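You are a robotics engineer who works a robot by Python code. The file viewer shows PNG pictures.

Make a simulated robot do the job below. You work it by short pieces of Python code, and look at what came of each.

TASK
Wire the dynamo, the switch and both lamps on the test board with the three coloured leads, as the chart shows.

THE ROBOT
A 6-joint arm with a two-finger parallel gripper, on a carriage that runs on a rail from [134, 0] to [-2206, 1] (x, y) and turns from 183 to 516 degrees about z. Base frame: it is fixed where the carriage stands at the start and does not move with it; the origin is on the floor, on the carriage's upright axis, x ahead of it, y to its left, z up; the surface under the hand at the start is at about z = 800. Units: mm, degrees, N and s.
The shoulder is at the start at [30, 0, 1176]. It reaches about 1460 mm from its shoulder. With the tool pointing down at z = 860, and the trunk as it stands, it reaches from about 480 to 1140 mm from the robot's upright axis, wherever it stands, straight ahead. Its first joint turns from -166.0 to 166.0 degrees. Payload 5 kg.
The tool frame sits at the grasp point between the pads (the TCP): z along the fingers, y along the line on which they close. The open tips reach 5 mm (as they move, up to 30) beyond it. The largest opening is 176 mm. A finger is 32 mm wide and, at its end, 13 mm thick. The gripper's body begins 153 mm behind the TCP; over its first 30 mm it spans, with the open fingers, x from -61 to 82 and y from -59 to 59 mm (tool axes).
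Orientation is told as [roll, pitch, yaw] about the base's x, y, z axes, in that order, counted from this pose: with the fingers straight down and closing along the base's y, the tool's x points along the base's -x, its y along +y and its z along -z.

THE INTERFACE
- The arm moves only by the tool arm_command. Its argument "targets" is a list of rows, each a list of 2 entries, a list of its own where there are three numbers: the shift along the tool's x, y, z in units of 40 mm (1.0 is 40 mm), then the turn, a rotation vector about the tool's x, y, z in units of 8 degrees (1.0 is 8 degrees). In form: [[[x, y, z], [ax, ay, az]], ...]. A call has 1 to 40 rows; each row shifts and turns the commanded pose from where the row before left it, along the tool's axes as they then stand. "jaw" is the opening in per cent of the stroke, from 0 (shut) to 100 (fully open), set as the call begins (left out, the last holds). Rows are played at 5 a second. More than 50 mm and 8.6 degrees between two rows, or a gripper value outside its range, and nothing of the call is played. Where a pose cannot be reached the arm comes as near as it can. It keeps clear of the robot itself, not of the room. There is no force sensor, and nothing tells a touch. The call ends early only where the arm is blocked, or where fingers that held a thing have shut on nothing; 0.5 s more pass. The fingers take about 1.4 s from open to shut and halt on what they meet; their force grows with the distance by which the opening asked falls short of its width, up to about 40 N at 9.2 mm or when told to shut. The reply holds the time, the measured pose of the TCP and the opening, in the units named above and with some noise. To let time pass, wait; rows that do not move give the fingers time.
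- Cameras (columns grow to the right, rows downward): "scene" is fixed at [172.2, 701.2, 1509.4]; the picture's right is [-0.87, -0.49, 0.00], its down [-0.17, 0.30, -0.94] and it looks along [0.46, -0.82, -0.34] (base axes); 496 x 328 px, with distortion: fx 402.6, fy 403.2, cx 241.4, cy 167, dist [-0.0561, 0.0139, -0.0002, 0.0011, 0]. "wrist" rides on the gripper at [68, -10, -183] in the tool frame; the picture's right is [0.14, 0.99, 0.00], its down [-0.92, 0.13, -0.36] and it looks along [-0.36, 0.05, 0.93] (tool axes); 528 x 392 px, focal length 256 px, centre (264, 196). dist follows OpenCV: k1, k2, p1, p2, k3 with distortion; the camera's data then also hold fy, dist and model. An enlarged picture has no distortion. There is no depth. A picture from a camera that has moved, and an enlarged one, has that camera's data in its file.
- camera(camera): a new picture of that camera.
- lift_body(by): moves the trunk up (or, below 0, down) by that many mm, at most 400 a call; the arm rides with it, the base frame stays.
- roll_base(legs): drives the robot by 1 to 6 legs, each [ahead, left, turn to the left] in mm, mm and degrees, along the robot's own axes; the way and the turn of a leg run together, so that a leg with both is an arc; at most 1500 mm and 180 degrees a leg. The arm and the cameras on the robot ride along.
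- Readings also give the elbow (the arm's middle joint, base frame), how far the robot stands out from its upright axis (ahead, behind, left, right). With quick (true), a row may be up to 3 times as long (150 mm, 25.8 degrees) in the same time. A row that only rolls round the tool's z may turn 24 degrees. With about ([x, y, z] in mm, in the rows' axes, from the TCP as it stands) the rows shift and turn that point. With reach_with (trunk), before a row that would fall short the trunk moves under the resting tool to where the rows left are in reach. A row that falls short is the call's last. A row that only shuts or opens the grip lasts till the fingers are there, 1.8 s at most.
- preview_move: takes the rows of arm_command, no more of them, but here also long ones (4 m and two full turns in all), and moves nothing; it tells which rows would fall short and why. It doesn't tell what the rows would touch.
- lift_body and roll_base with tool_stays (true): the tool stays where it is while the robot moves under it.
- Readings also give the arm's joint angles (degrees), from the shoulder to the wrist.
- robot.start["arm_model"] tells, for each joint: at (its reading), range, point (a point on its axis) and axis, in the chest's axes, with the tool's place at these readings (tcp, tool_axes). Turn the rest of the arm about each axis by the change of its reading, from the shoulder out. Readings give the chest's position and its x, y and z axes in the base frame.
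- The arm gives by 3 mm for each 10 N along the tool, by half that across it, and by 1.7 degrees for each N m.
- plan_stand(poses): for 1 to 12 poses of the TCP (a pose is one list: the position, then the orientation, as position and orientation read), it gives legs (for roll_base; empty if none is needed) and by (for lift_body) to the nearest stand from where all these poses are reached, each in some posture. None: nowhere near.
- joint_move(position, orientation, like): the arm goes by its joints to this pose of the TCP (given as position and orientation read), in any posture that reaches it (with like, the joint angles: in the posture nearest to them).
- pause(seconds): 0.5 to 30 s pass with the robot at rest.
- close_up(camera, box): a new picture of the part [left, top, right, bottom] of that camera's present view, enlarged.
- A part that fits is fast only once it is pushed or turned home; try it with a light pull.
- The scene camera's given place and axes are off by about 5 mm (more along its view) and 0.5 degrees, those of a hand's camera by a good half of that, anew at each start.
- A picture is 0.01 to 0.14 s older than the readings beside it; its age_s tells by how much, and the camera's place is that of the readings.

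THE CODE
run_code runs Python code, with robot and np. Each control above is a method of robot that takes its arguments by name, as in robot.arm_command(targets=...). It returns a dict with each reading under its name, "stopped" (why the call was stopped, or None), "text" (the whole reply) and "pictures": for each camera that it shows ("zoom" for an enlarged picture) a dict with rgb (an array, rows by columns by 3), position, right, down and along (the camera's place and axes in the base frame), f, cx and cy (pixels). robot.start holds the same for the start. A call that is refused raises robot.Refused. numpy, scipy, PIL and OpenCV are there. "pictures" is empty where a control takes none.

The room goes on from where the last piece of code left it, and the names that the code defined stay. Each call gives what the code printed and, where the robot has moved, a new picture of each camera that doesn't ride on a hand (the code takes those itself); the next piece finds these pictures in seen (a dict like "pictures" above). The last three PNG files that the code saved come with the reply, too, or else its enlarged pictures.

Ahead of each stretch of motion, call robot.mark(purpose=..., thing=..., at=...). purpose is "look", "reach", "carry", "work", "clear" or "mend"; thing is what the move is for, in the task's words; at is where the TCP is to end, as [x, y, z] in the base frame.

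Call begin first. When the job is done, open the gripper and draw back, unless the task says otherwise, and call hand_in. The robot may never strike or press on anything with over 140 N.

Request:
begin()

```text
The code runs in /workdir/runs/start0.
time: 0.0
position: [552.3, -326.3, 1353.1]
orientation: [0.1, 0.0, 0.0]
grip_width: 176.2
joint angles: [32.0, 10.2, 0.0, 100.0, 0.0, 69.8, -32.0]
elbow: [166.1, -84.5, 1804.4]
trunk travel left (down, up): [-143.0, 207.0]
robot x, y, heading: [-2.3, -0.3, 0.1]
stands out: [618.0, 2436.0, 357.0, 446.0]
chest position: [-0.8, -0.3, 1175.8]
chest axes: [[1.0, 0.0, 0.0], [0.0, 1.0, 0.0], [0.0, 0.0, 1.0]]
at 0 s; pictures: scene
```

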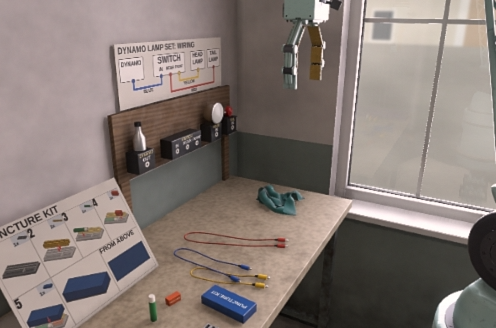

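```python
from PIL import Image
def save(p,name):
    Image.fromarray(np.asarray(p['rgb']).astype(np.uint8)).save(name)
print(robot.start.keys()); print(robot.start['arm_model'])
a=robot.close_up(camera='scene',box=[105,30,235,120]); save(a['pictures']['zoom'],'a.png'); chart=a['pictures']['zoom']
b=robot.close_up(camera='scene',box=[120,90,245,185]); save(b['pictures']['zoom'],'b.png'); brd=b['pictures']['zoom']
w0=robot.camera(camera='wrist')['pictures']['wrist']; save(w0,'c.png')
print({k:v for k,v in brd.items() if k!='rgb'}, brd['rgb'].shape)
print({k:v for k,v in w0.items() if k!='rgb'})
```

```text
dict_keys(['stopped', 'text', 'time', 'position', 'orientation', 'grip_width', 'joint angles', 'elbow', 'trunk travel left (down, up)', 'robot x, y, heading', 'stands out', 'chest position', 'chest axes', 'pictures', 'arm_model'])
{'at': [31.96, 10.25, 0.0, 99.99, -0.01, 69.76, -31.96], 'range': [[-164.0, 164.0], [-84.0, 118.0], [0.0, 0.0], [2.0, 147.0], [-164.0, 164.0], [-115.0, 115.0], [-172.0, 172.0]], 'point': [[30.0, 0.0, -178.0], [30.0, 0.0, 0.0], [59.4, -18.4, 191.8], [165.6, -84.6, 631.2], [298.7, -167.6, 621.4], [553.3, -326.5, 510.8], [553.3, -326.5, 440.8]], 'axis': [[0.0, 0.0, -1.0], [0.5293, 0.8484, 0.0], [0.0, 0.0, 0.0], [0.5293, 0.8484, 0.0], [0.7961, -0.4966, -0.3459], [0.5293, 0.8484, -0.0001], [0.0, -0.0001, -1.0]], 'slides': [False, False, False, False, False, False, False], 'tcp': [553.3, -326.5, 177.8], 'tool_axes': [[-1.0, 0.0, 0.0], [0.0, 1.0, -0.0001], [0.0, -0.0001, -1.0]]}
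{'position': array([ 172.2,  701.2, 1509.4]), 'right': array([-0.8722, -0.4892,  0.    ]), 'down': array([-0.1683,  0.3   , -0.939 ]), 'along': array([ 0.4594, -0.8189, -0.344 ]), 'f': 1366.0, 'cx': 449.3, 'cy': 262.8, 'age_s': 0.018} (324, 496, 3)
{'position': array([ 485.2, -336. , 1537. ]), 'right': array([-0.1381,  0.9904, -0.0019]), 'down': array([0.9234, 0.1294, 0.3616]), 'along': array([ 0.3583,  0.0482, -0.9323]), 'f': 256.1, 'cx': 264.0, 'cy': 196.0, 'age_s': 0.021}
at 0 s; pictures: a.png, b.png, c.png
```

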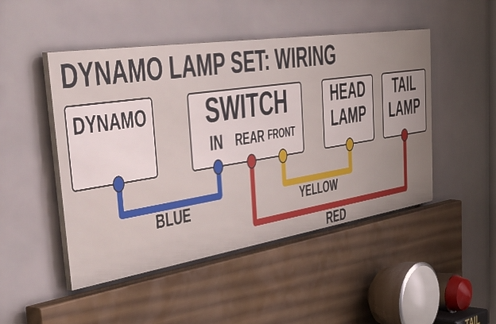

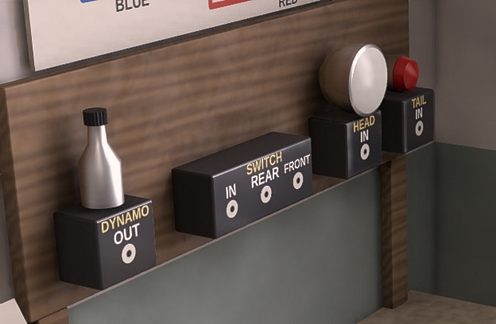

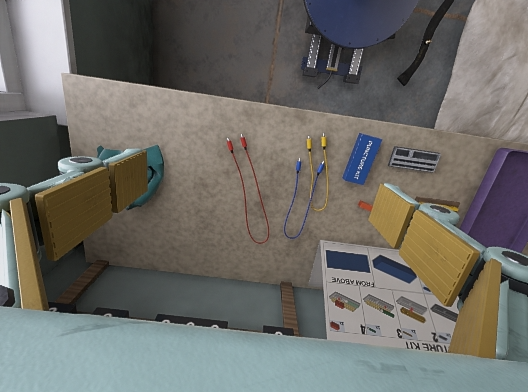

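```python
def zoom(cam,box,name=None):
    p=robot.close_up(camera=cam,box=box)['pictures']['zoom']
    if name: save(p,name)
    return p
zw1=zoom('wrist',[210,120,350,250],'a.png')
zw2=zoom('wrist',[280,125,345,185],'b.png')
zs1=zoom('scene',[165,220,300,305],'c.png')
print(zw1['rgb'].shape, zw2['rgb'].shape, zs1['rgb'].shape)
```

```text
(392, 528, 3) (392, 528, 3) (324, 496, 3)
at 0 s; pictures: a.png, b.png, c.png
```

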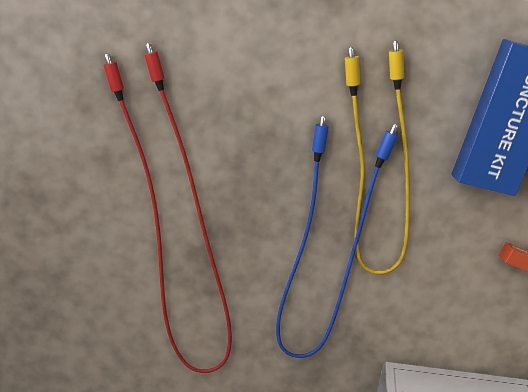

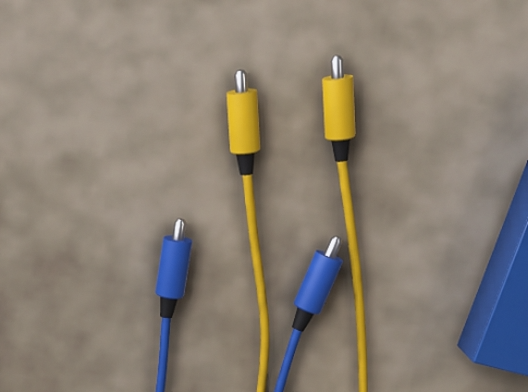

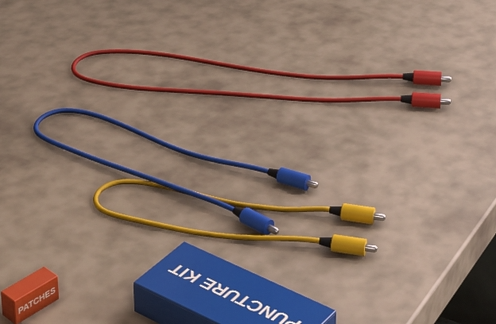

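```python
def ray(p,u,v):
    d=np.array(p['along'])+np.array(p['right'])*(u-p['cx'])/p['f']+np.array(p['down'])*(v-p['cy'])/p.get('fy',p['f'])
    return np.array(p['position'],float), d/np.linalg.norm(d)
def onz(p,u,v,z):
    o,d=ray(p,u,v); return o+d*(z-o[2])/d[2]
def tri(*obs):
    A=np.zeros((3,3));b=np.zeros(3)
    rs=[ray(*o) for o in obs]
    for o,d in rs:
        M=np.eye(3)-np.outer(d,d);A+=M;b+=M@o
    X=np.linalg.solve(A,b)
    return X,[round(float(np.linalg.norm(np.cross(X-o,d))),1) for o,d in rs]
def proj(p,X):
    d=np.array(X)-p['position']
    z=d@p['along']
    return np.array([p['cx']+p['f']*(d@p['right'])/z,p['cy']+p.get('fy',p['f'])*(d@p['down'])/z])
np.set_printoptions(precision=1,suppress=True)
pts={'r1tip':((108,54),(452,78)),'r1back':((117,91),(414,77)),
'r2tip':((149,43),(452,101)),'r2back':((158,81),(412,99)),
'b1tip':((323,116),(319,184)),'b1back':((318,152),(278,175)),
'b2tip':((395,124),(279,231)),'b2back':((382,159),(243,216)),
'y1tip':((351,47),(386,217)),'y1back':((353,86),(342,211)),
'y2tip':((396,41),(377,249)),'y2back':((397,79),(332,243))}
for k,(a,b) in pts.items():
    print(k,*tri((zw1,*a),(zs1,*b)),onz(zw1,*a,808))
zs2=zoom('scene',[120,125,180,180],'a.png')
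zs3=zoom('scene',[180,100,245,155],'b.png')
zw3=zoom('wrist',[40,250,320,350],'c.png')
```

```text
r1tip [ 612.1 -420.   808.2] [6.3, 6.3] [ 606.  -421.8  808. ]
r1back [ 645.8 -409.   805. ] [6.1, 6.1] [ 639.3 -410.4  808. ]
r2tip [ 596.7 -383.4  807.8] [6.1, 6.1] [ 590.8 -385.1  808. ]
r2back [ 630.8 -371.3  805.8] [6.0, 6.0] [ 624.5 -373.   808. ]
b1tip [ 641.7 -210.6  807. ] [5.7, 5.7] [ 635.9 -212.7  808. ]
b1back [ 678.6 -208.1  804.6] [6.2, 6.2] [ 671.6 -210.8  808. ]
b2tip [ 639.9 -140.2  806.4] [5.7, 5.7] [ 634.  -142.7  808. ]
b2back [ 675.9 -144.8  804.8] [5.2, 5.2] [ 669.9 -147.6  808. ]
y1tip [ 574.2 -197.1  807.3] [5.9, 5.9] [ 568.4 -199.2  808. ]
y1back [ 609.2 -187.9  806.4] [5.4, 5.4] [ 603.7 -190.   808. ]
y2tip [ 562.9 -156.9  807.2] [5.7, 5.7] [ 557.3 -159.1  808. ]
y2back [ 597.2 -147.9  805.9] [5.6, 5.6] [ 591.5 -150.4  808. ]
at 0 s; pictures: a.png, b.png, c.png
```

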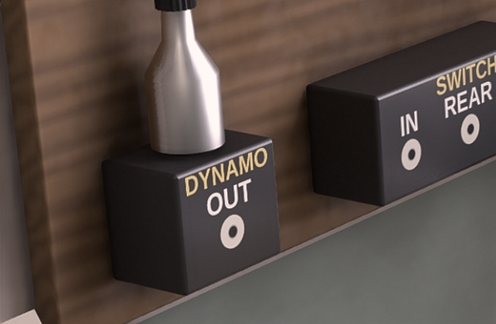

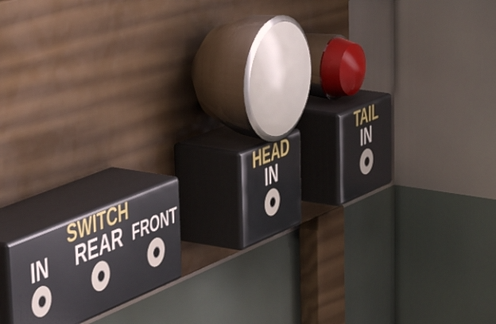

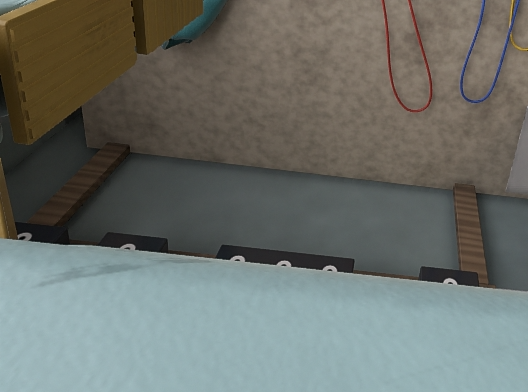

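```python
S0={}
for k,a,(p,b) in [('dyn',(450,286),(zs2,(232,231))),('in',(330,272),(zs2,(411,154))),('rear',(284,267),(zs3,(100,276))),('front',(238,262),(zs3,(156,252))),('head',(128,249),(zs3,(272,202))),('tail',(22,239),(zs3,(366,161)))]:
    X,r=tri((zw3,*a),(p,*b)); S0[k]=X; print(k,X,r)
print('legs',onz(zw3,465,186,800),onz(zw3,120,145,800))
zs4=zoom('scene',[0,160,330,328],'a.png')
zw4=zoom('wrist',[290,200,500,360],'b.png')
zs5=zoom('scene',[250,0,370,100],'c.png')
```

```text
dyn [1039.1 -221.9 1065.5] [3.9, 3.9]
in [1038.8 -382.5 1064.6] [4.8, 4.8]
rear [1039.6 -443.1 1064. ] [5.0, 5.0]
front [1039.  -503.1 1064.2] [5.0, 5.0]
head [1039.7 -645.4 1062.7] [6.1, 6.1]
tail [1042.8 -780.2 1061.6] [6.1, 6.1]
legs [1084.8 -172.8  800. ] [1081.6 -809.4  800. ]
at 0 s; pictures: a.png, b.png, c.png
```

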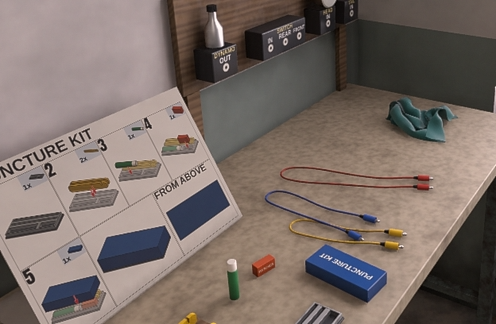

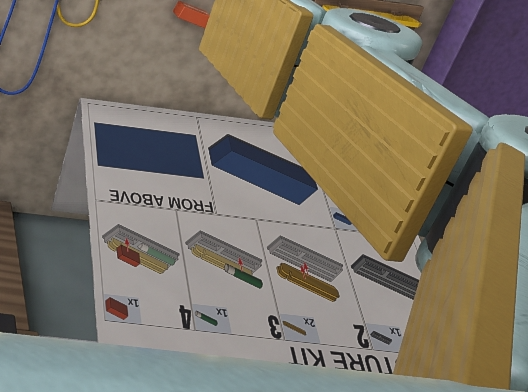

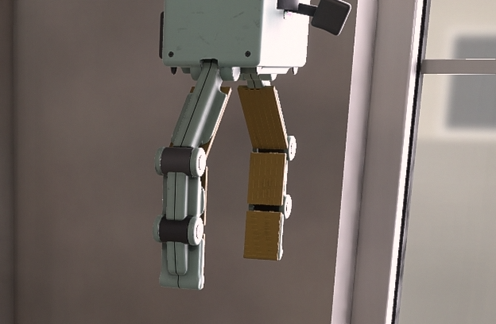

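```python
from scipy.spatial.transform import Rotation as Rot, Slerp
from scipy.optimize import least_squares
np.set_printoptions(precision=2,suppress=True)
for i in range(5):
    r=robot.camera(camera='wrist'); p=r['pictures']['wrist']
    print({k:r[k] for k in r if k not in('pictures','text')}, p['position'],np.array(p['along'])*100)
AM=robot.start['arm_model']
JI=[0,1,3,4,5,6]
def fk(q,chest):
    R=np.eye(3);t=np.zeros(3)
    for i in JI:
        a=np.array(AM['axis'][i]);pt=np.array(AM['point'][i])
        Ri=Rot.from_rotvec(a/np.linalg.norm(a)*np.radians(q[i]-AM['at'][i])).as_matrix()
        t=t+R@(pt-Ri@pt);R=R@Ri
    return R@np.array(AM['tcp'])+t+chest, R@np.array(AM['tool_axes']).T
def ik(P,R,chest,q0):
    def f(x):
        q=np.zeros(7);q[JI]=x
        p,r=fk(q,chest)
        return np.r_[p-P,300*Rot.from_matrix(r@R.T).as_rotvec()]
    s=least_squares(f,np.array(q0,float)[JI])
    q=np.zeros(7);q[JI]=s.x
    return q,np.linalg.norm(s.fun)
R0=np.diag([-1.,1,-1])
def Rrpy(o): return Rot.from_euler('xyz',o,degrees=True).as_matrix()@R0
def rpy(R): return Rot.from_matrix(R@R0.T).as_euler('xyz',degrees=True)
print(Rrpy([0,-12,0]))
print('card',onz(zw4,80,98,800), tri((zw4,80,98),(zs4,243,216)))
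```

```text
{'stopped': None, 'taken': ''} [ 485.2 -336.  1537. ] [ 35.83   4.82 -93.23]
{'stopped': None, 'taken': ''} [ 485.2 -336.  1537. ] [ 35.83   4.82 -93.23]
{'stopped': None, 'taken': ''} [ 485.2 -336.  1537. ] [ 35.83   4.82 -93.23]
{'stopped': None, 'taken': ''} [ 485.2 -336.  1537. ] [ 35.83   4.82 -93.23]
{'stopped': None, 'taken': ''} [ 485.2 -336.  1537. ] [ 35.83   4.82 -93.23]
[[-0.98  0.    0.21]
 [ 0.    1.    0.  ]
 [-0.21  0.   -0.98]]
card [897.31 -93.29 800.  ] (array([901.92, -91.63, 801.87]), [5.1, 5.1])
at 0 s; pictures: none, as the robot has not moved
```

```python
def Rg(yaw,th): return Rrpy([0,-th,yaw])
picks={'b1':([660,-210,832],184),'b2':([658,-145,832],173),'y1':([590,-193,832],195),'y2':([580,-153,832],195),'r1':([628,-415,832],198),'r2':([612,-378,832],199.5)}
for cx,cz in [(0,1176),(130,1176),(130,1300),(130,1370)]:
    ch=np.array([cx,0,cz]);print('stand',cx,cz)
    for k,(P,y) in picks.items():
        q,e=ik(np.array(P),Rg(y,14),ch,[20,40,0,100,0,50,150]);print(' ',k,q.round(0),round(e,1))
    for k,S in S0.items():
        q,e=ik(S+[-27,0,22],Rg(0,14),ch,[25,50,0,50,0,60,-25]);print(' ',k,q.round(0),round(e,1))
print(robot.plan_stand(poses=[list(map(float,S0['tail']+[-27,0,22]))+[0,-14,0],[580,-153,832,0,-14,-165]])['text'])
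za=zoom('wrist',[288,150,332,183],'a.png')
zb=zoom('scene',[232,255,276,292],'b.png')
```

```text
stand 0 1176
  b1 [ 16.  49.   0. 109.  -8.  36. 167.] 0.0
  b2 [ 12.  48.   0. 111.  -2.  35. 177.] 0.0
  y1 [ 15.  46.   0. 119. -15.  28. 164.] 0.0
  y2 [ 12.  45.   0. 122. -14.  26. 167.] 0.0
  r1 [ 30.  50.   0. 103. -17.  37. 147.] 0.0
  r2 [ 28.  49.   0. 108. -19.  34. 149.] 0.0
  dyn [ 14.  46.   0.  73.   4.  48. -16.] 0.0
  in [ 23.  50.   0.  63.   7.  54. -26.] 0.0
  rear [ 26.  53.   0.  57.   7.  58. -29.] 0.0
  front [ 29.  57.   0.  49.   8.  62. -32.] 0.0
  head [ 36.  74.   0.   9.   8.  84. -35.] 6.4
  tail [ 41.  75.   0.   9.   9.  76. -41.] 62.7
stand 130 1176
  b1 [ 19.  44.   0. 125. -14.  24. 170.] 0.0
  b2 [ 15.  44.   0. 127.  -5.  23. 177.] 0.0
  y1 [ 19.  43.   0. 135. -29.  16. 176.] 0.0
  y2 [ 15.  42.   0. 138. -30.  14. 180.] 0.0
  r1 [ 36.  46.   0. 118. -26.  27. 151.] 0.0
  r2 [ 34.  45.   0. 123. -29.  23. 155.] 0.0
  dyn [ 16.  35.   0.  95.   6.  37. -21.] 0.0
  in [ 26.  40.   0.  85.   9.  42. -33.] 0.0
  rear [ 30.  42.   0.  81.  10.  45. -36.] 0.0
  front [ 33.  45.   0.  75.  10.  49. -39.] 0.0
  head [ 40.  53.   0.  57.  10.  60. -44.] 0.0
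  tail [ 45.  74.   0.   9.  10.  86. -45.] 0.1
stand 130 1300
  b1 [ 19.  56.   0. 123. -22.  15. 179.] 0.0
  b2 [ 15.  56.   0. 125.  -9.  13. 181.] 0.0
  y1 [ 19.  56.   0. 133. -69.   8. 216.] 0.0
  y2 [ 15.  56.   0. 135. -84.   7. 235.] 0.0
  r1 [ 36.  57.   0. 116. -37.  19. 163.] 0.0
  r2 [ 34.  56.   0. 121. -45.  16. 172.] 0.0
  dyn [ 16.  43.   0.  99.   9.  26. -24.] 0.0
  in [ 26.  46.   0.  90.  12.  32. -36.] 0.0
  rear [ 30.  48.   0.  85.  12.  35. -39.] 0.0
  front [ 33.  51.   0.  79.  12.  39. -42.] 0.0
  head [ 40.  58.   0.  62.  12.  50. -47.] 0.0
  tail [ 45.  72.   0.  31.  11.  68. -48.] 0.0
stand 130 1370
  b1 [ 19.  63.   0. 121. -30.  11. 187.] 0.0
  b2 [ 15.  63.   0. 123. -13.   9. 185.] 0.0
  y1 [  19.   63.    0.  130. -101.    8.  248.] 0.0
  y2 [ 15.  63.   0. 133.  61.  -8.  90.] 0.0
  r1 [ 36.  63.   0. 114. -45.  16. 171.] 0.0
  r2 [ 34.  63.   0. 118. -57.  13. 184.] 0.0
  dyn [ 16.  47.   0. 100.  11.  20. -26.] 0.0
  in [ 26.  51.   0.  91.  14.  27. -38.] 0.0
  rear [ 30.  53.   0.  86.  14.  30. -41.] 0.0
  front [ 33.  55.   0.  80.  14.  34. -44.] 0.0
  head [ 40.  62.   0.  63.  13.  45. -48.] 0.0
  tail [ 45.  74.   0.  33.  11.  63. -49.] 0.0
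legs: None
by: None
at 0 s; pictures: scene, a.png, b.png
```

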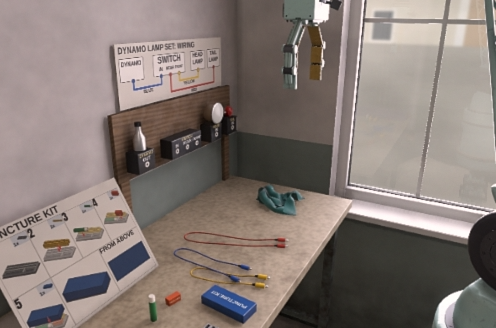

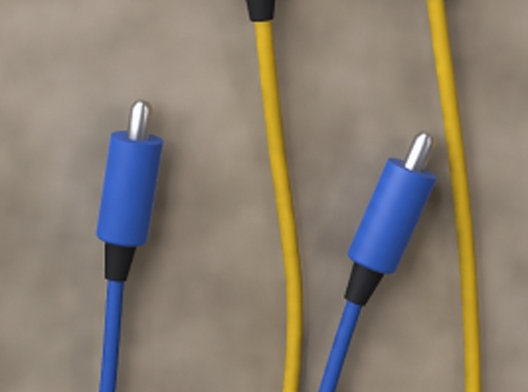

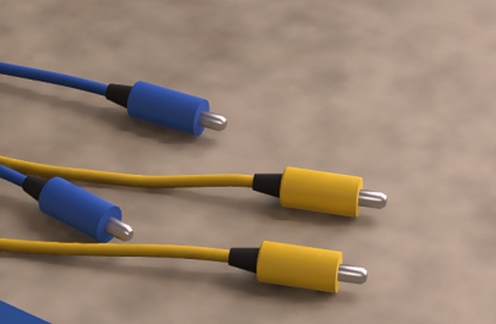

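```python
from scipy.interpolate import CubicSpline, BSpline
def camR(p):
    M=np.array([p['right'],p['down'],p['along']]).T
    U,_,Vt=np.linalg.svd(M);return U@Vt
_P0=np.array(AM['tcp'])+np.array([0,0,1176.0])
_R0=Rot.from_matrix(np.array(AM['tool_axes']).T).as_matrix()
C_t=_R0.T@(w0['position']-_P0); C_R=_R0.T@camR(w0)
print(C_t,C_R)
def tool_of(p):
    R=camR(p)@C_R.T
    return p['position']-R@C_t,R
def now():
    p=robot.camera(camera='wrist')['pictures']['wrist']
    return tool_of(p)
def path(P0,o0,way,vmax=45.,wmax=8.3,nmin=3):
    # way: control points (P,[roll,pitch,yaw]) of a smooth B-spline; yaw unwrapped by the caller
    K=np.array([np.r_[P0,o0]]+[np.r_[P,o] for P,o in way],float)
    n=len(K);k=min(n-1,2)
    t=np.r_[[0]*k,np.linspace(0,1,n-k+1),[1]*k]
    D=BSpline(t,K,k)(np.linspace(0,1,600))
    Rs=Rot.from_euler('xyz',D[:,3:],degrees=True)
    dl=np.linalg.norm(np.diff(D[:,:3],axis=0),axis=1)/vmax
    da=np.degrees((Rs[:-1].inv()*Rs[1:]).magnitude())/wmax
    s=np.r_[0,np.cumsum(np.maximum(np.maximum(dl,da),1e-9))]
    N=nmin
    while True:
        i=np.arange(N); w=np.minimum(1,np.minimum((i+1)/2.5,(N-i)/3.0))
        if w.sum()>=s[-1]:break
        N+=1
    ss=np.cumsum(w)/w.sum()*s[-1]
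    return np.array([np.interp(ss,s,D[:,j]) for j in range(6)]).T
def rows_of(P,R,D):
    rows=[]
    for d in D:
        R1=Rrpy(d[3:])
        rows.append([(R.T@(d[:3]-P)/40).tolist(),(np.degrees(Rot.from_matrix(R.T@R1).as_rotvec())/8).tolist()])
        P,R=d[:3],R1
    return rows
ST={'yaw':0.,'last':robot.start}
def plan(way,**kw):
    P,R=now();o=rpy(R);o[2]+=360*round((ST['yaw']-o[2])/360)
    D=path(P,o,way,**kw);return D,rows_of(P,R,D)
def show(r):
    print({k:r[k] for k in('stopped','time','position','orientation','grip_width','joint angles','chest position') if k in r})
def play(D,rows,jaw=None):
    kw={} if jaw is None else {'jaw':jaw}
    r=robot.arm_command(targets=rows,**kw);ST['yaw']=D[-1][5];ST['last']=r;show(r)
    P,R=now();print(' aim',D[-1],' by cam',P,rpy(R));return r
def go(way,jaw=None,**kw):
    D,rows=plan(way,**kw);return play(D,rows,jaw)
D,rows=plan([([690,-212,1000],[0,-10,-172]),([672,-210,915],[0,-10,-176])])
print(len(rows));print(robot.preview_move(targets=rows)['text'])
print(D[::3])
```

```text
[  68.1    -9.52 -183.2 ] [[ 0.14 -0.92 -0.36]
 [ 0.99  0.13  0.05]
 [ 0.   -0.36  0.93]]
24
every row is in reach
[[ 555.84 -324.37 1347.23   -0.01   -0.19   -3.19]
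 [ 573.47 -309.5  1300.81   -0.     -1.48  -25.54]
 [ 592.11 -293.58 1250.16   -0.     -2.87  -49.48]
 [ 610.41 -277.66 1198.27   -0.     -4.26  -73.42]
 [ 628.25 -261.76 1144.68   -0.     -5.63  -97.37]
 [ 645.37 -245.88 1088.53   -0.     -7.01 -121.31]
 [ 661.24 -230.04 1027.81   -0.     -8.36 -145.25]
 [ 673.49 -214.31  953.99   -0.     -9.68 -169.2 ]]
at 0 s; pictures: scene
```

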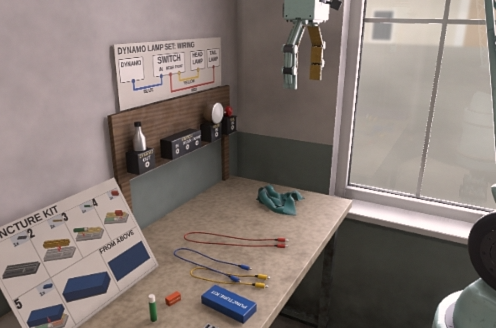

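```python
import cv2,time
def mosaic(n=3):
    p=robot.camera(camera='wrist')['pictures']['wrist']
    W,H=528,392;F=p['f']*n
    out=np.zeros((H*n,W*n,3),np.uint8)
    m=dict(p);m.update(f=F,cx=p['cx']*n,cy=p['cy']*n)
    for i in range(n):
        for j in range(n):
            z=zoom('wrist',[W*i/n,H*j/n,W*(i+1)/n,H*(j+1)/n])
            s=F/z['f']
            # continuous pixel coordinates (pixel centre = index+0.5)
            A=np.array([[s,0,m['cx']-s*z['cx']+0.5*s-0.5],[0,s,m['cy']-s*z['cy']+0.5*s-0.5]])
            if i==j: print(z['f'],z['cx'],z['cy'],A[:,2])
            im=cv2.warpAffine(np.asarray(z['rgb']).astype(np.uint8),A,(W*n,H*n),borderMode=cv2.BORDER_REPLICATE)
            out[H*j:H*(j+1),W*i:W*(i+1)]=im[H*j:H*(j+1),W*i:W*(i+1)]
    m['rgb']=out;return m
t0=time.time()
M=[mosaic()];print(time.time()-t0)
zsock0=[zoom('wrist',[u-30,305,u+30,345]) for u in (52,108,190,278)]
robot.mark(purpose='reach',thing='blue lead, first plug',at=[662,-211,830])
go([([638,-253,1110],[0,-6.5,-110])],jaw=20)
M.append(mosaic());save(M[-1],'a.png')
```

```text
768.0 791.8 587.9 [-0.11 -0.13]
768.2 264.0 196.0 [527.97 391.97]
768.0 -263.8 -195.9 [1055.9   783.98]
8.708861112594604
{'stopped': None, 'time': 3.7, 'position': [639.2, -252.0, 1111.8], 'orientation': [-0.1, -6.9, -110.2], 'grip_width': 34.7, 'joint angles': [19.1, 23.8, 0.0, 112.8, -9.8, 44.1, 98.2], 'chest position': [-0.7, -0.3, 1175.9]}
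 aim [ 638.  -253.  1110.     0.    -6.5 -110. ]  by cam [ 639.7  -251.78 1110.9 ] [   0.     -6.83 -110.24]
768.0 791.8 587.9 [-0.11 -0.13]
768.2 264.0 196.0 [527.97 391.97]
768.0 -263.8 -195.9 [1055.9   783.98]
at 4 s; pictures: scene, a.png
```

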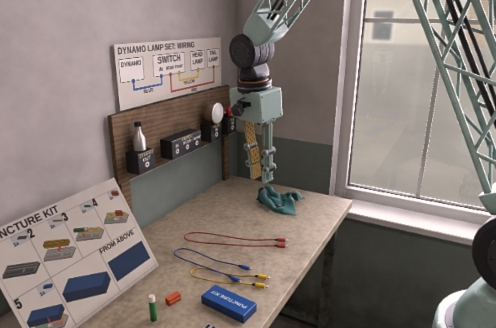

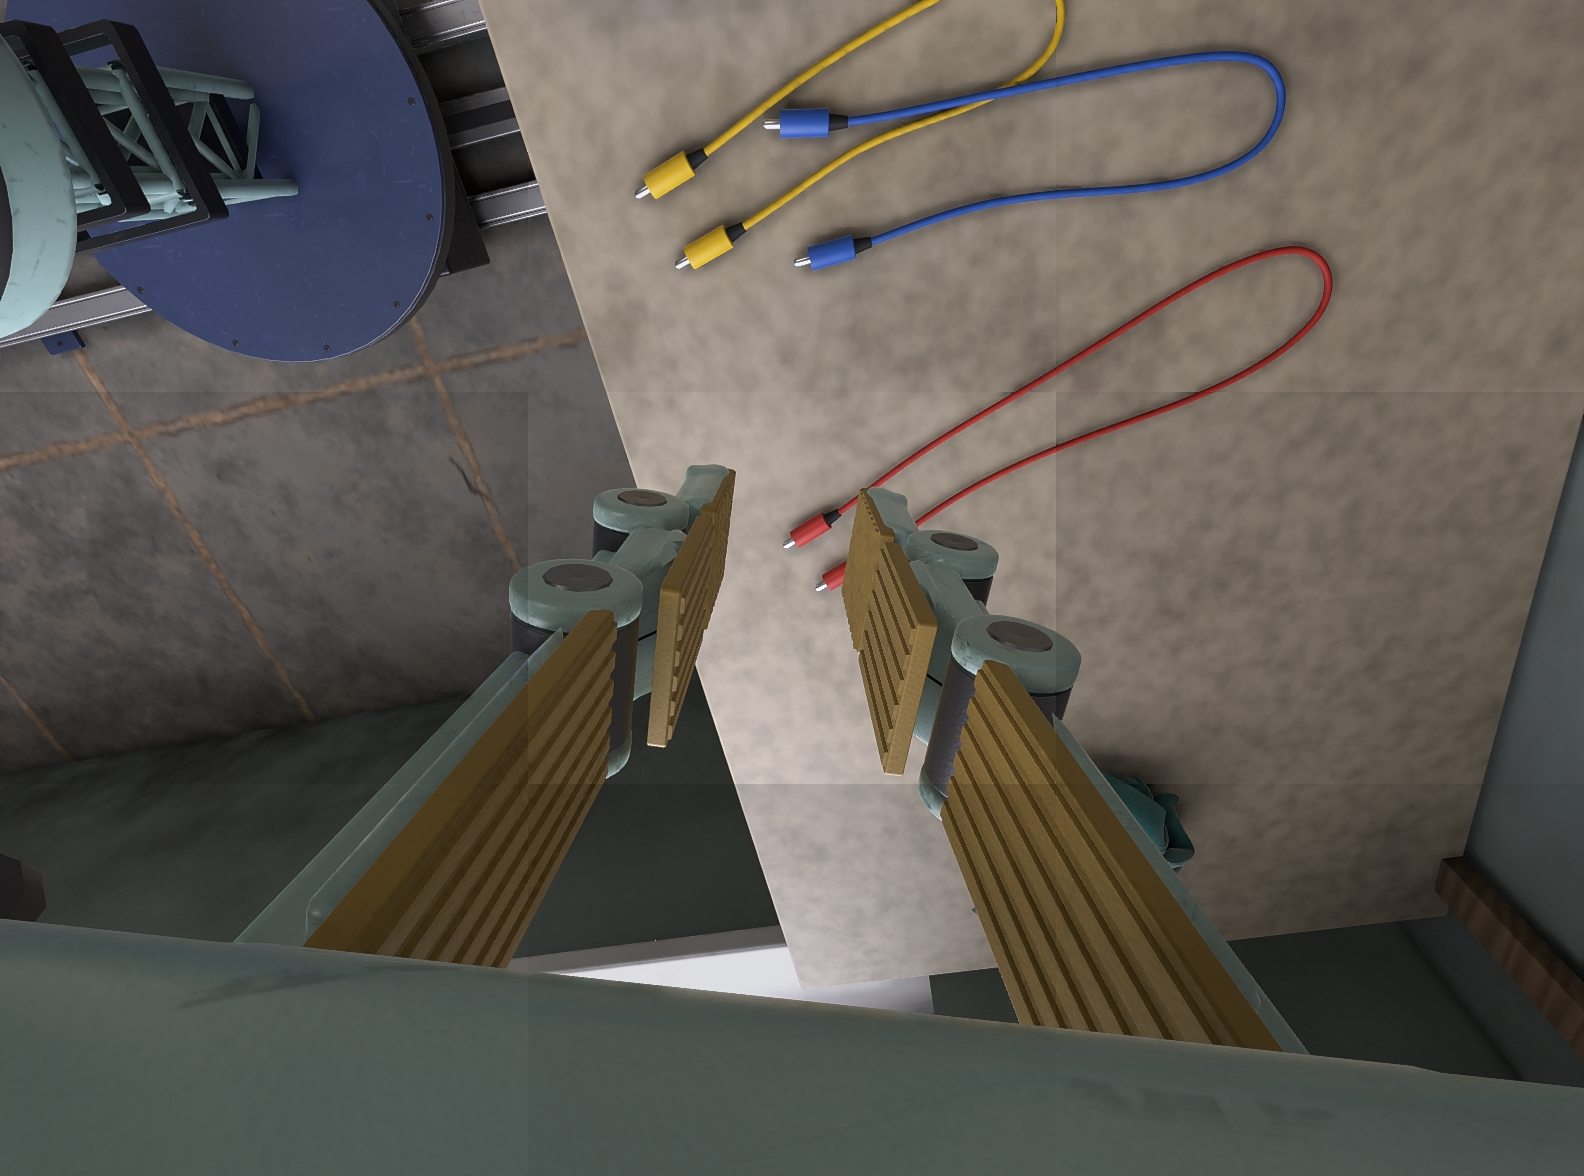

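```python
def mosaic(n=3):
    p=robot.camera(camera='wrist')['pictures']['wrist']
    W,H=528,392;F=256.0*n
    out=np.zeros((H*n,W*n,3),np.uint8)
    m=dict(p);m.update(f=F,cx=p['cx']*n,cy=p['cy']*n)
    for i in range(n):
        for j in range(n):
            z=zoom('wrist',[W*i/n,H*j/n,W*(i+1)/n,H*(j+1)/n])
            out[H*j:H*(j+1),W*i:W*(i+1)]=z['rgb']
    m['f']=768.2*n/3;m['rgb']=out;m['read']=ST['last'];return m
M[0]['read']=robot.start;M[1]['read']=ST['last']
sf1=zoom('scene',[228,135,310,190],'b.png')
print(tri((M[1],795,263),(zw1,323,116)),tri((M[1],854,247),(zw1,318,152)))
go([([672,-213,990],[0,-10,-172]),([673,-211,900],[0,-10,-176])],jaw=17)
M.append(mosaic());save(M[-1],'a.png')
sf2=zoom('scene',[205,225,287,280],'c.png')
```

```text
(array([ 644.19, -206.8 ,  770.42]), [0.7, 0.7]) (array([ 681.2 , -205.35,  773.04]), [0.8, 0.8])
{'stopped': None, 'time': 6.4, 'position': [670.2, -211.9, 898.4], 'orientation': [-0.2, -10.0, -175.6], 'grip_width': 30.2, 'joint angles': [16.6, 42.6, 0.0, 110.0, -5.5, 37.0, 163.6], 'chest position': [-1.0, -0.2, 1175.9]}
 aim [ 673. -211.  900.    0.  -10. -176.]  by cam [ 671.01 -211.82  899.18] [  -0.16  -10.   -175.58]
at 6 s; pictures: scene, b.png, a.png, c.png
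```

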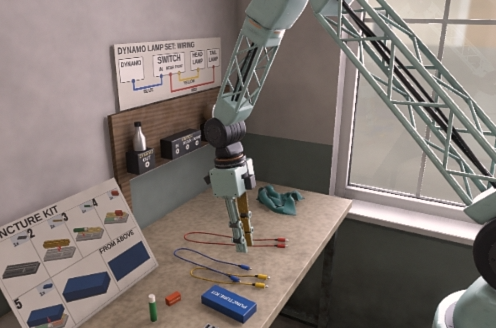

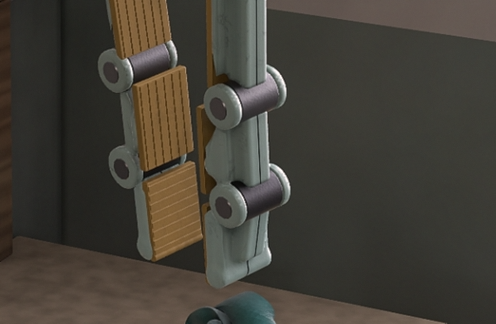

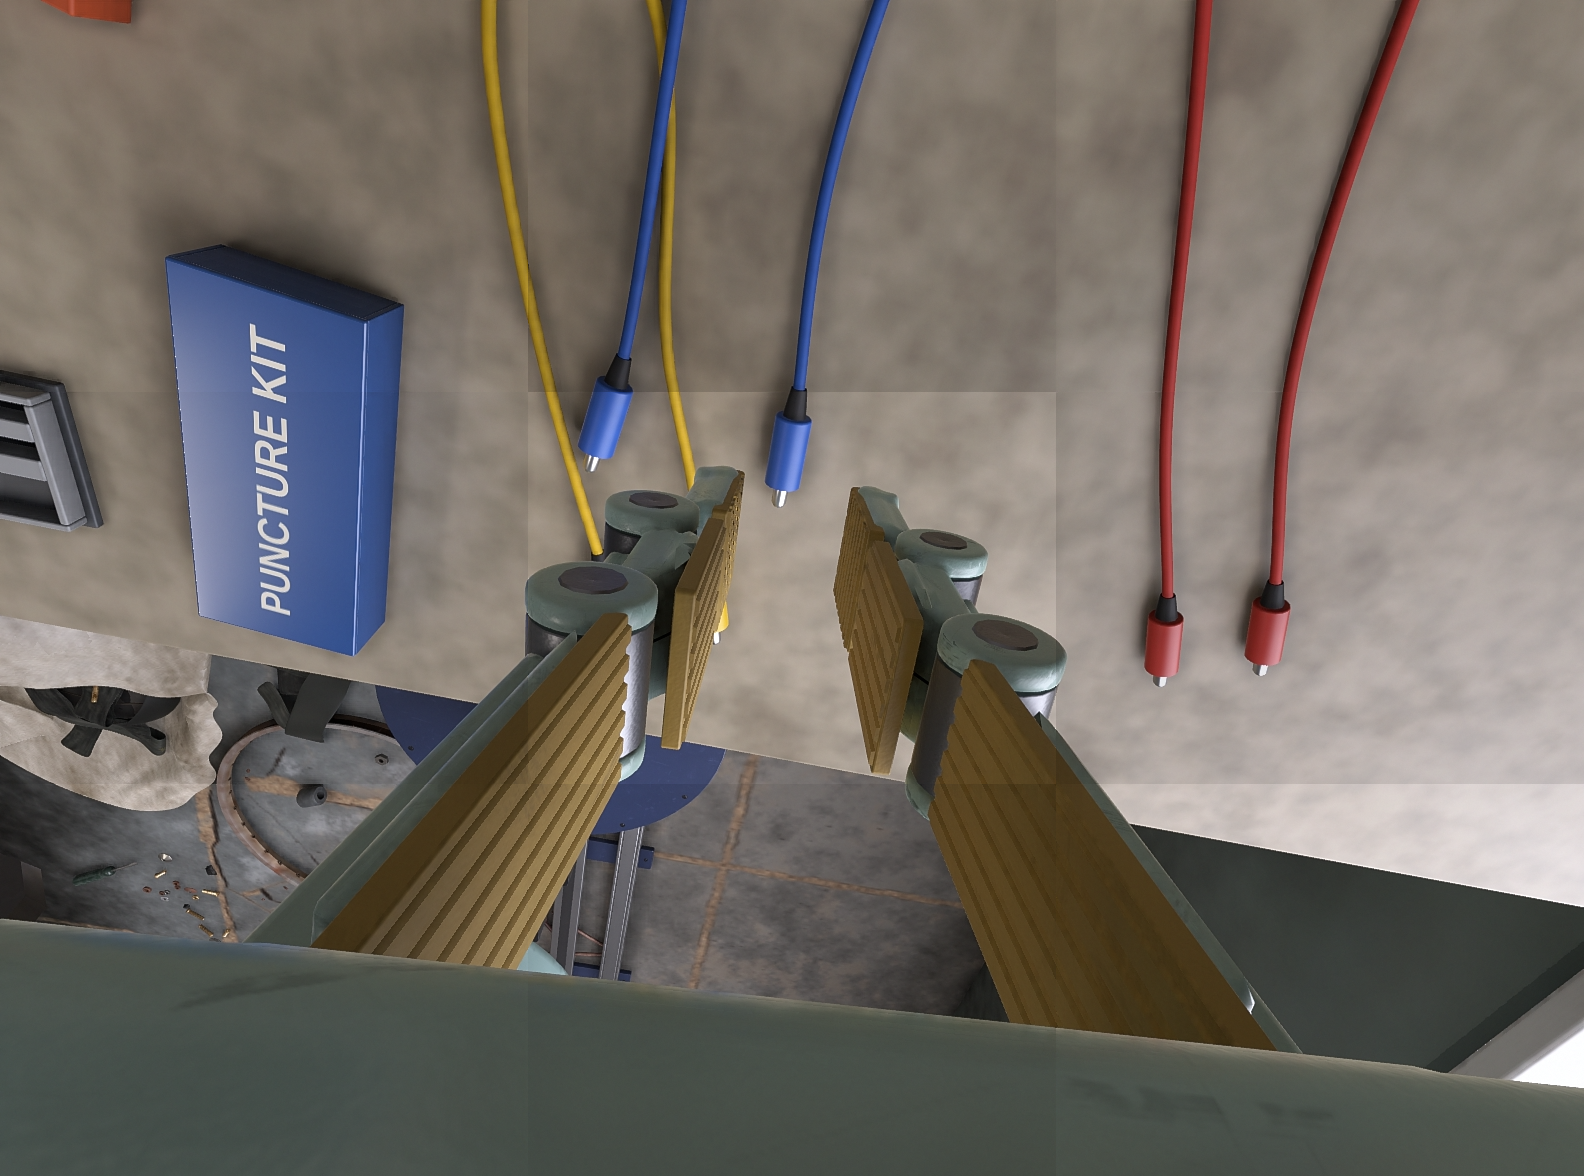

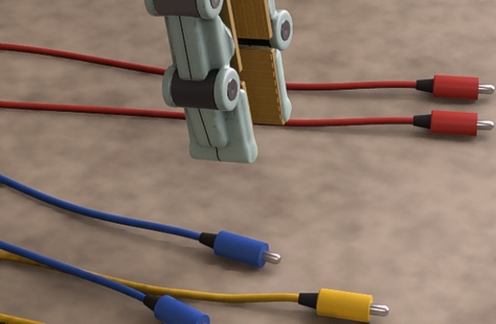

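```python
CAL={'w':np.zeros(6),'s':np.zeros(6),'zt':800.}
SC0=np.array(robot.start['pictures']['scene']['position'])
def cal(p,w=None,s=None,dp=None):
    q=dict(p)
    if np.linalg.norm(p['position']-SC0)<1:
        s=CAL['s'] if s is None else s
        R=camR(p)@Rot.from_rotvec(np.radians(s[3:])).as_matrix();pos=p['position']+s[:3]
    else:
        w=CAL['w'] if w is None else w
        P,Rt=tool_of(p)
        if dp is not None: P=P+dp[:3];Rt=Rot.from_rotvec(np.radians(dp[3:])).as_matrix()@Rt
        R=Rt@Rot.from_rotvec(np.radians(w[3:])).as_matrix()@C_R;pos=P+Rt@(C_t+w[:3])
    q.update(position=pos,right=R[:,0],down=R[:,1],along=R[:,2]);return q
def projN(p,X):
    d=np.asarray(X)-p['position'];z=d@p['along']
    return np.stack([p['cx']+p['f']*(d@p['right'])/z,p['cy']+p['f']*(d@p['down'])/z],-1)
gx,gy=np.meshgrid(np.arange(530,1060,1.),np.arange(-700,-20,1.))
def rect(m):
    uv=projN(cal(m),np.stack([gx,gy,gx*0+CAL['zt']],-1)).astype(np.float32)-0.5
    return cv2.remap(cv2.GaussianBlur(m['rgb'],(0,0),0.8),uv[...,0],uv[...,1],cv2.INTER_LINEAR)
def tmask(im):
    f=im.astype(float)+1;r=f[...,0]/f[...,1];b=f[...,2]/f[...,1]
    return (r>1.02)&(r<1.22)&(b>0.78)&(b<1.02)&(f[...,1]>50)
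def hp(im):
    g=np.log(im.astype(np.float32).mean(2)+5);k=cv2.erode(tmask(im).astype(np.float32),np.ones((7,7)))
    bl=lambda s:cv2.GaussianBlur(g*k,(0,0),s)/(cv2.GaussianBlur(k,(0,0),s)+1e-4)
    return (bl(1.0)-bl(8))*k,k
def match(i,j,S=14,h=20):
    (A,ka),(B,kb)=hp(rect(M[i])),hp(rect(M[j]));out=[]
    ci,cj=cal(M[i]),cal(M[j])
    for y in range(h+S,A.shape[0]-h-S,20):
        for x in range(h+S,A.shape[1]-h-S,20):
            if ka[y-h:y+h+1,x-h:x+h+1].mean()<0.97 or kb[y-h:y+h+1,x-h:x+h+1].mean()<0.97:continue
            c=cv2.matchTemplate(B[y-h-S:y+h+S+1,x-h-S:x+h+S+1],A[y-h:y+h+1,x-h:x+h+1],cv2.TM_CCOEFF_NORMED)
            v,u=np.unravel_index(c.argmax(),c.shape)
            if c.max()<0.8 or min(u,v)==0 or max(u,v)==2*S:continue
            du=0.5*(c[v,u-1]-c[v,u+1])/(c[v,u-1]-2*c[v,u]+c[v,u+1]);dv=0.5*(c[v-1,u]-c[v+1,u])/(c[v-1,u]-2*c[v,u]+c[v+1,u])
            X=np.array([gx[y,x],gy[y,x],CAL['zt']]);d=np.array([u+du-S,v+dv-S,0])
            out.append(np.r_[projN(ci,X),projN(cj,X+d),d[:2]])
    out=np.array(out);print(i,j,len(out),out[:,4:].mean(0) if len(out) else '',out[:,4:].std(0) if len(out) else '');return out
MT={(i,j):match(i,j) for i,j in[(0,1),(0,2),(1,2)]}
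Image.fromarray(np.hstack([rect(m) for m in M])).save('a.png')
save(M[0],'b.png')
zf2=zoom('wrist',[220,122,308,210],'c.png')
```

```text
0 1 281 [10.   7.2] [0.83 0.67]
0 2 54 [10.83  2.74] [0.27 0.47]
1 2 21 [ 1.71 -4.78] [0.3 0.6]
at 6 s; pictures: a.png, b.png, c.png
```

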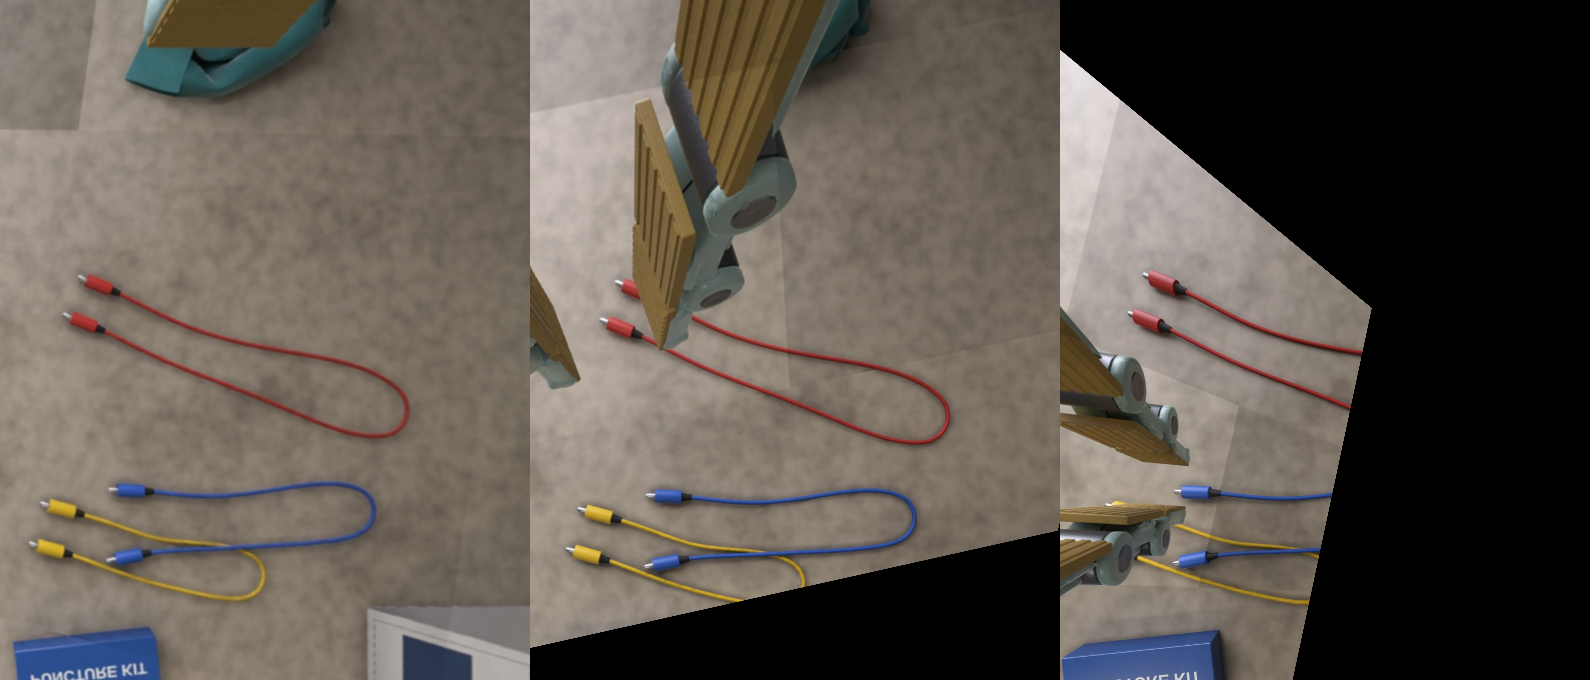

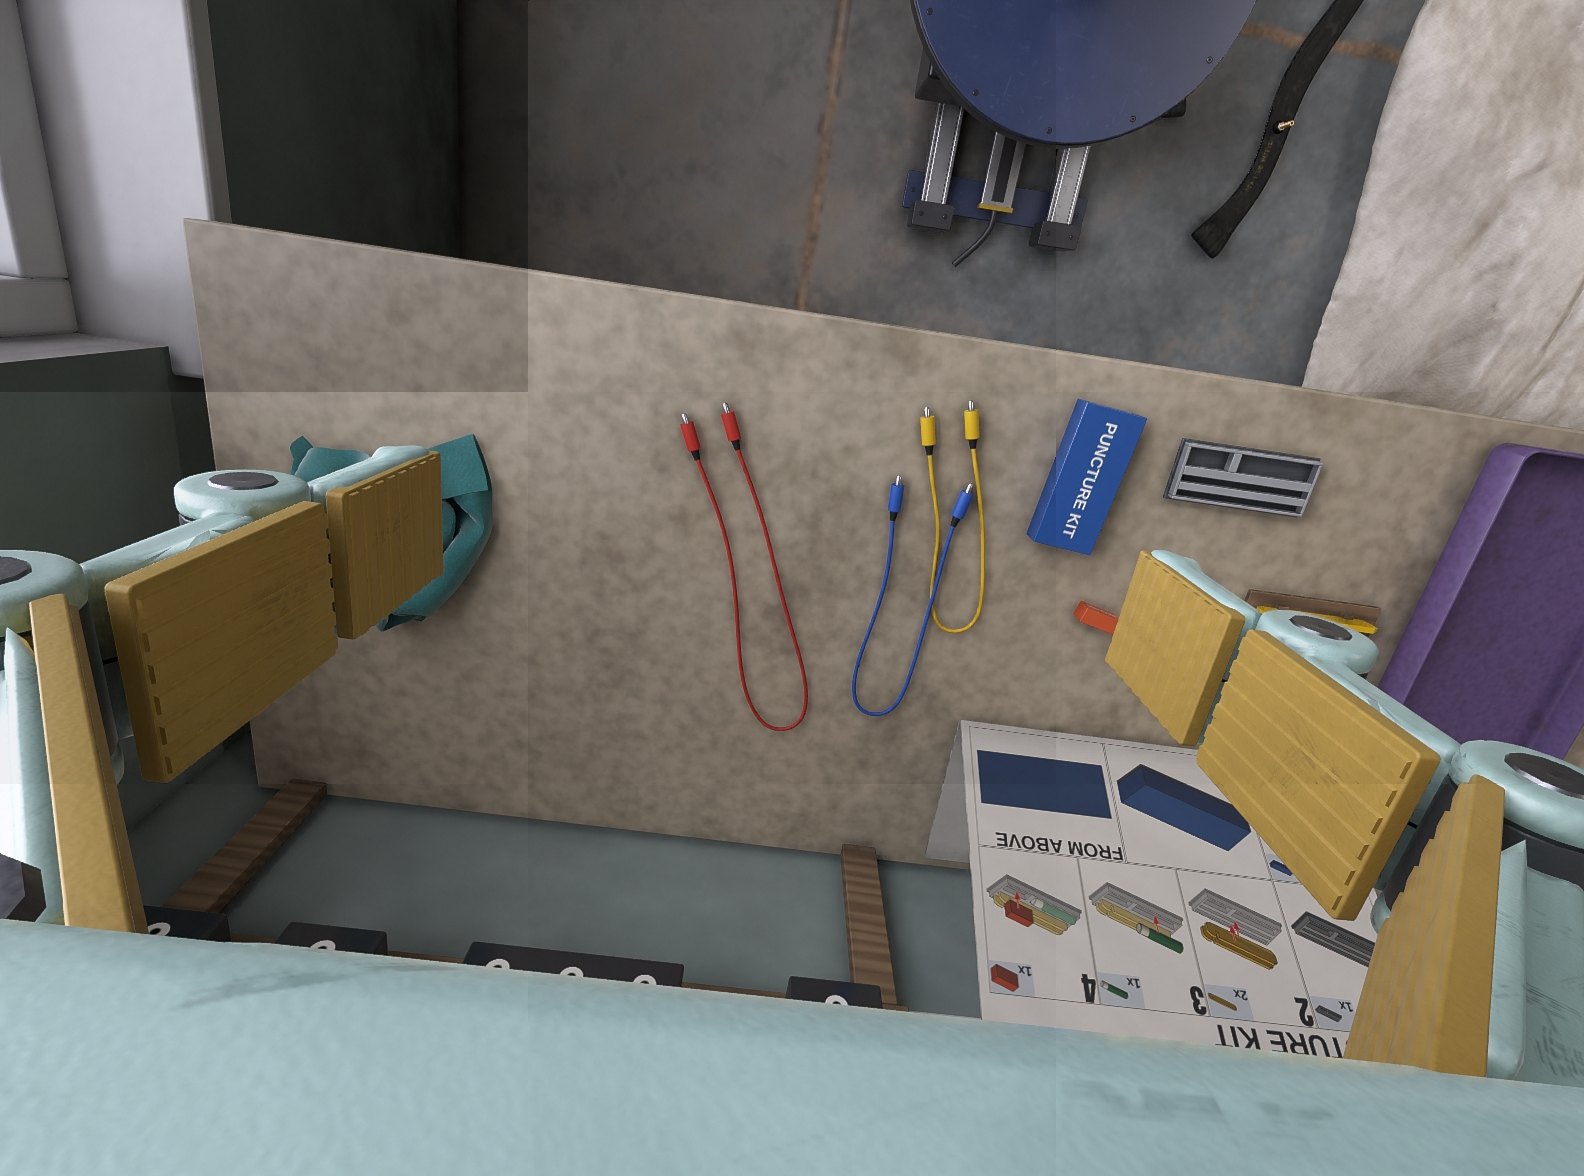

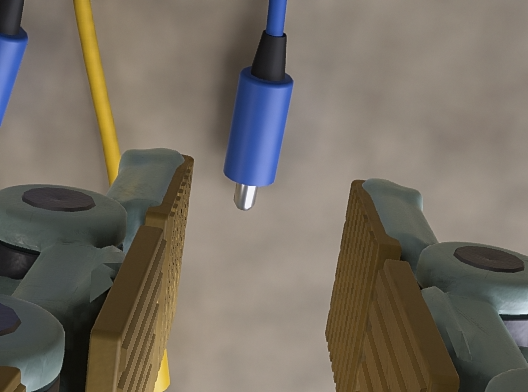

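```python
def onzN(p,uv,z):
    d=p['along']+np.outer((uv[:,0]-p['cx'])/p['f'],p['right'])+np.outer((uv[:,1]-p['cy'])/p['f'],p['down'])
    return p['position']+d*((z-p['position'][2])/d[:,2])[:,None]
# finger corner observations: (picture, pose index, sx, sy, width, open?, u, v)
FO=[(M[0],0,1,-1,176.1,1,440,454),(M[0],0,-1,-1,176.1,1,443,573),(M[0],0,1,1,176.1,1,1143,552),(M[0],0,-1,1,176.1,1,1105,660),
(M[1],1,1,-1,35,0,735,471),(M[1],1,1,1,35,0,862,488),(M[1],1,-1,1,35,0,842,594),
(zf2,2,1,-1,30,0,193,157),(zf2,2,1,1,30,0,353,181),(zf2,2,-1,1,30,0,326,335),
(sf1,1,1,1,35,0,153,261),(sf1,1,-1,1,35,0,202,241),(sf2,2,-1,1,30,0,286,124)]
PO={k:[(zw1,0,*a),(zs1,None,*b)] for k,(a,b) in pts.items() if 'tip' in k}
PO['b1tip']+=[(za,0,141,100),(zb,None,227,123),(M[1],1,794,263),(zf2,2,244,209),(sf2,None,281,259)]
PO['b2tip']+=[(za,0,426,132),(zb,None,133,235),(M[1],1,763,125),(M[2],2,590,471)]
PO['y1tip']+=[(zb,None,387,200),(M[1],1,675,266),(sf2,None,389,311)]
PO['y2tip']+=[(zb,None,368,275),(M[1],1,635,196)]
PO['r1tip']+=[(M[1],1,816,589),(M[2],2,1259,676),(sf2,None,495,89)]
PO['r2tip']+=[(M[1],1,783,546),(M[2],2,1160,686),(sf2,None,495,125)]
for k,a,(p,b) in [('dyn',(450,286),(zs2,(232,231))),('in',(330,272),(zs2,(411,154))),('rear',(284,267),(zs3,(100,276))),('front',(238,262),(zs3,(156,252))),('head',(128,249),(zs3,(272,202))),('tail',(22,239),(zs3,(366,161)))]:
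    PO[k]=[(zw3,0,*a),(p,None,*b)]
def isS(p): return np.linalg.norm(p['position']-SC0)<1
def BA(verbose=True):
    keys=list(PO);n=len(M)
    X0=np.array([tri(*[(cal(p),u,v) for p,i,u,v in PO[k]])[0] for k in keys])
    def un(x): return x[:6],x[6:12],x[12],x[13:16],x[16:16+6*n].reshape(n,6),x[16+6*n:].reshape(-1,3)
    def f(x,pr=False):
        w,s,zt,(hw,zo,zc),dp,X=un(x)
        r=[w[:3]/3,w[3:]/0.3,s[:3]/6,s[3:]/0.5,[(zt-800)/5,(zo-5)/1.0,(zc-29)/3],(dp[:,:3]/0.4).ravel(),(dp[:,3:]/0.06).ravel()]
        for (i,j),m in MT.items():
            if len(m)==0: continue
            e=(onzN(cal(M[i],w,s,dp[i]),m[:,:2],zt)-onzN(cal(M[j],w,s,dp[j]),m[:,2:4],zt))[:,:2]
            if pr:print('plane',i,j,e.std(0))
            r.append(e.ravel()/0.3)
        for p,i,sx,sy,wd,op,u,v in FO:
            P,R=tool_of(M[i]);P=P+dp[i,:3];R=Rot.from_rotvec(np.radians(dp[i,3:])).as_matrix()@R
            e=projN(cal(p,w,s,dp[i]),P+R@[sx*hw,sy*wd/2,zo if op else zc])-[u,v]
            if pr:print('f',i,e,end=';')
            r.append(e/1.5)
        for k,Xk in zip(keys,X):
            if pr:print('\n',k,Xk,end=' ')
            for p,i,u,v in PO[k]:
                e=projN(cal(p,w,s,None if i is None else dp[i]),Xk)-[u,v]
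                if pr:print(e.round(1),end='')
                r.append(e/1.3)
        return np.concatenate(r)
    x0=np.r_[CAL['w'],CAL['s'],CAL['zt'],15,5,29,np.zeros(6*n),X0.ravel()]
    s=least_squares(f,x0,loss='soft_l1',x_scale='jac')
    w,sc,zt,fg,dp,X=un(s.x);CAL.update(w=w,s=sc,zt=zt,fg=fg,dp=dp,X=dict(zip(keys,X)))
    sd=np.sqrt(np.diag(np.linalg.inv(s.jac.T@s.jac)))
    if verbose:f(s.x,True)
    print('\nw',w,sd[:6],'\ns',sc,'\nzt',zt,sd[12],'finger',fg,sd[13:16],'\n',dp)
BA(False)
MT={(i,j):match(i,j,S=5) for i,j in[(0,1),(0,2),(1,2)]}
BA()
```

```text
w [-2.38  1.34  2.64  0.07 -0.39 -0.2 ] [0.26 0.32 0.99 0.05 0.05 0.12] 
s [-3.04  1.01  1.95 -0.1   0.14  0.05] 
zt 798.932900540395 1.0961561973574925 finger [15.8   4.71 29.15] [0.14 0.94 1.12] 
 [[ 0.16  0.08 -0.4   0.06  0.03 -0.01]
 [-0.83 -0.14  0.61  0.03  0.07  0.03]
 [ 0.27  0.04 -0.05 -0.    0.07 -0.01]]
0 1 284 [0.61 0.71] [0.35 0.29]
0 2 55 [-0.38  0.59] [0.21 0.25]
1 2 20 [-1.27 -0.15] [0.17 0.24]
plane 0 1 [0.15 0.19]
plane 0 2 [0.19 0.24]
plane 1 2 [0.17 0.17]
f 0 [ 0.36 -0.98];f 0 [0.46 0.63];f 0 [-0.85 -0.9 ];f 0 [1.04 1.3 ];f 1 [1.12 0.06];f 1 [-1.3   0.65];f 1 [ 0.02 -1.4 ];f 2 [1.34 0.85];f 2 [-0.11 -0.76];f 2 [-0.2  -0.24];f 1 [1.53 0.41];f 1 [-0.2  -2.23];f 2 [-3.38 -0.17];
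 r1tip [ 613.02 -420.65  806.19] [-0.5 -0.4][-0.3  0.3][-0.5 -0.1][-0.3 -0.5][ 0.1 -1.2]
 r2tip [ 597.78 -384.27  805.49] [-0.8 -0.4][-0.5  0.3][0.3 0.6][-0.7  0.1][-0.2 -0.3]
 b1tip [ 642.66 -210.44  805.48] [ 0.5 -0. ][-0.6  1.1][0.7 0.4][ 0.4 -0.1][0.2 1.2][0.5 0.1][0.1 0.2]
 b2tip [ 640.69 -140.05  805.06] [0.7 0.1][-0.2  1.1][0.2 0.4][-0. -0.][0.  0.7][0.3 0.4]
 y1tip [ 575.3  -197.1   805.82] [0.6 0.3][-0.4  0.3][ 0.5 -0.1][0.3 0.1][-0.1  0.1]
 y2tip [ 563.62 -157.64  805.84] [ 0.1 -0.3][ 0.4 -0.1][-0.1  0. ][ 0.2 -0.1]
 dyn [1034.98 -221.27 1068.57] [-0.  -0.1][-0. -0.]
 in [1033.59 -379.83 1068.48] [0.  0.3][0.1 0.1]
 rear [1033.87 -439.59 1068.14] [0.  0.3][0.1 0.1]
 front [1032.81 -498.7  1068.47] [-0. -0.][-0. -0.]
 head [1032.51 -638.06 1067.84] [0.1 0.7][0.3 0.2]
 tail [1034.55 -770.46 1066.95] [-0.  -0.1][-0. -0.]
w [-2.43  1.4   2.67  0.08 -0.37 -0.19] [0.26 0.33 0.99 0.06 0.05 0.12] 
s [-2.93  0.88  1.96 -0.11  0.15  0.07] 
zt 798.8535690446986 1.0895344701173422 finger [15.8   4.73 29.16] [0.14 0.93 1.12] 
 [[ 0.2   0.04 -0.39  0.09  0.03 -0.01]
 [-0.92 -0.13  0.53  0.03  0.06  0.03]
 [ 0.23  0.08 -0.04  0.01  0.07 -0.02]]
at 6 s; pictures: none, as the robot has not moved
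```

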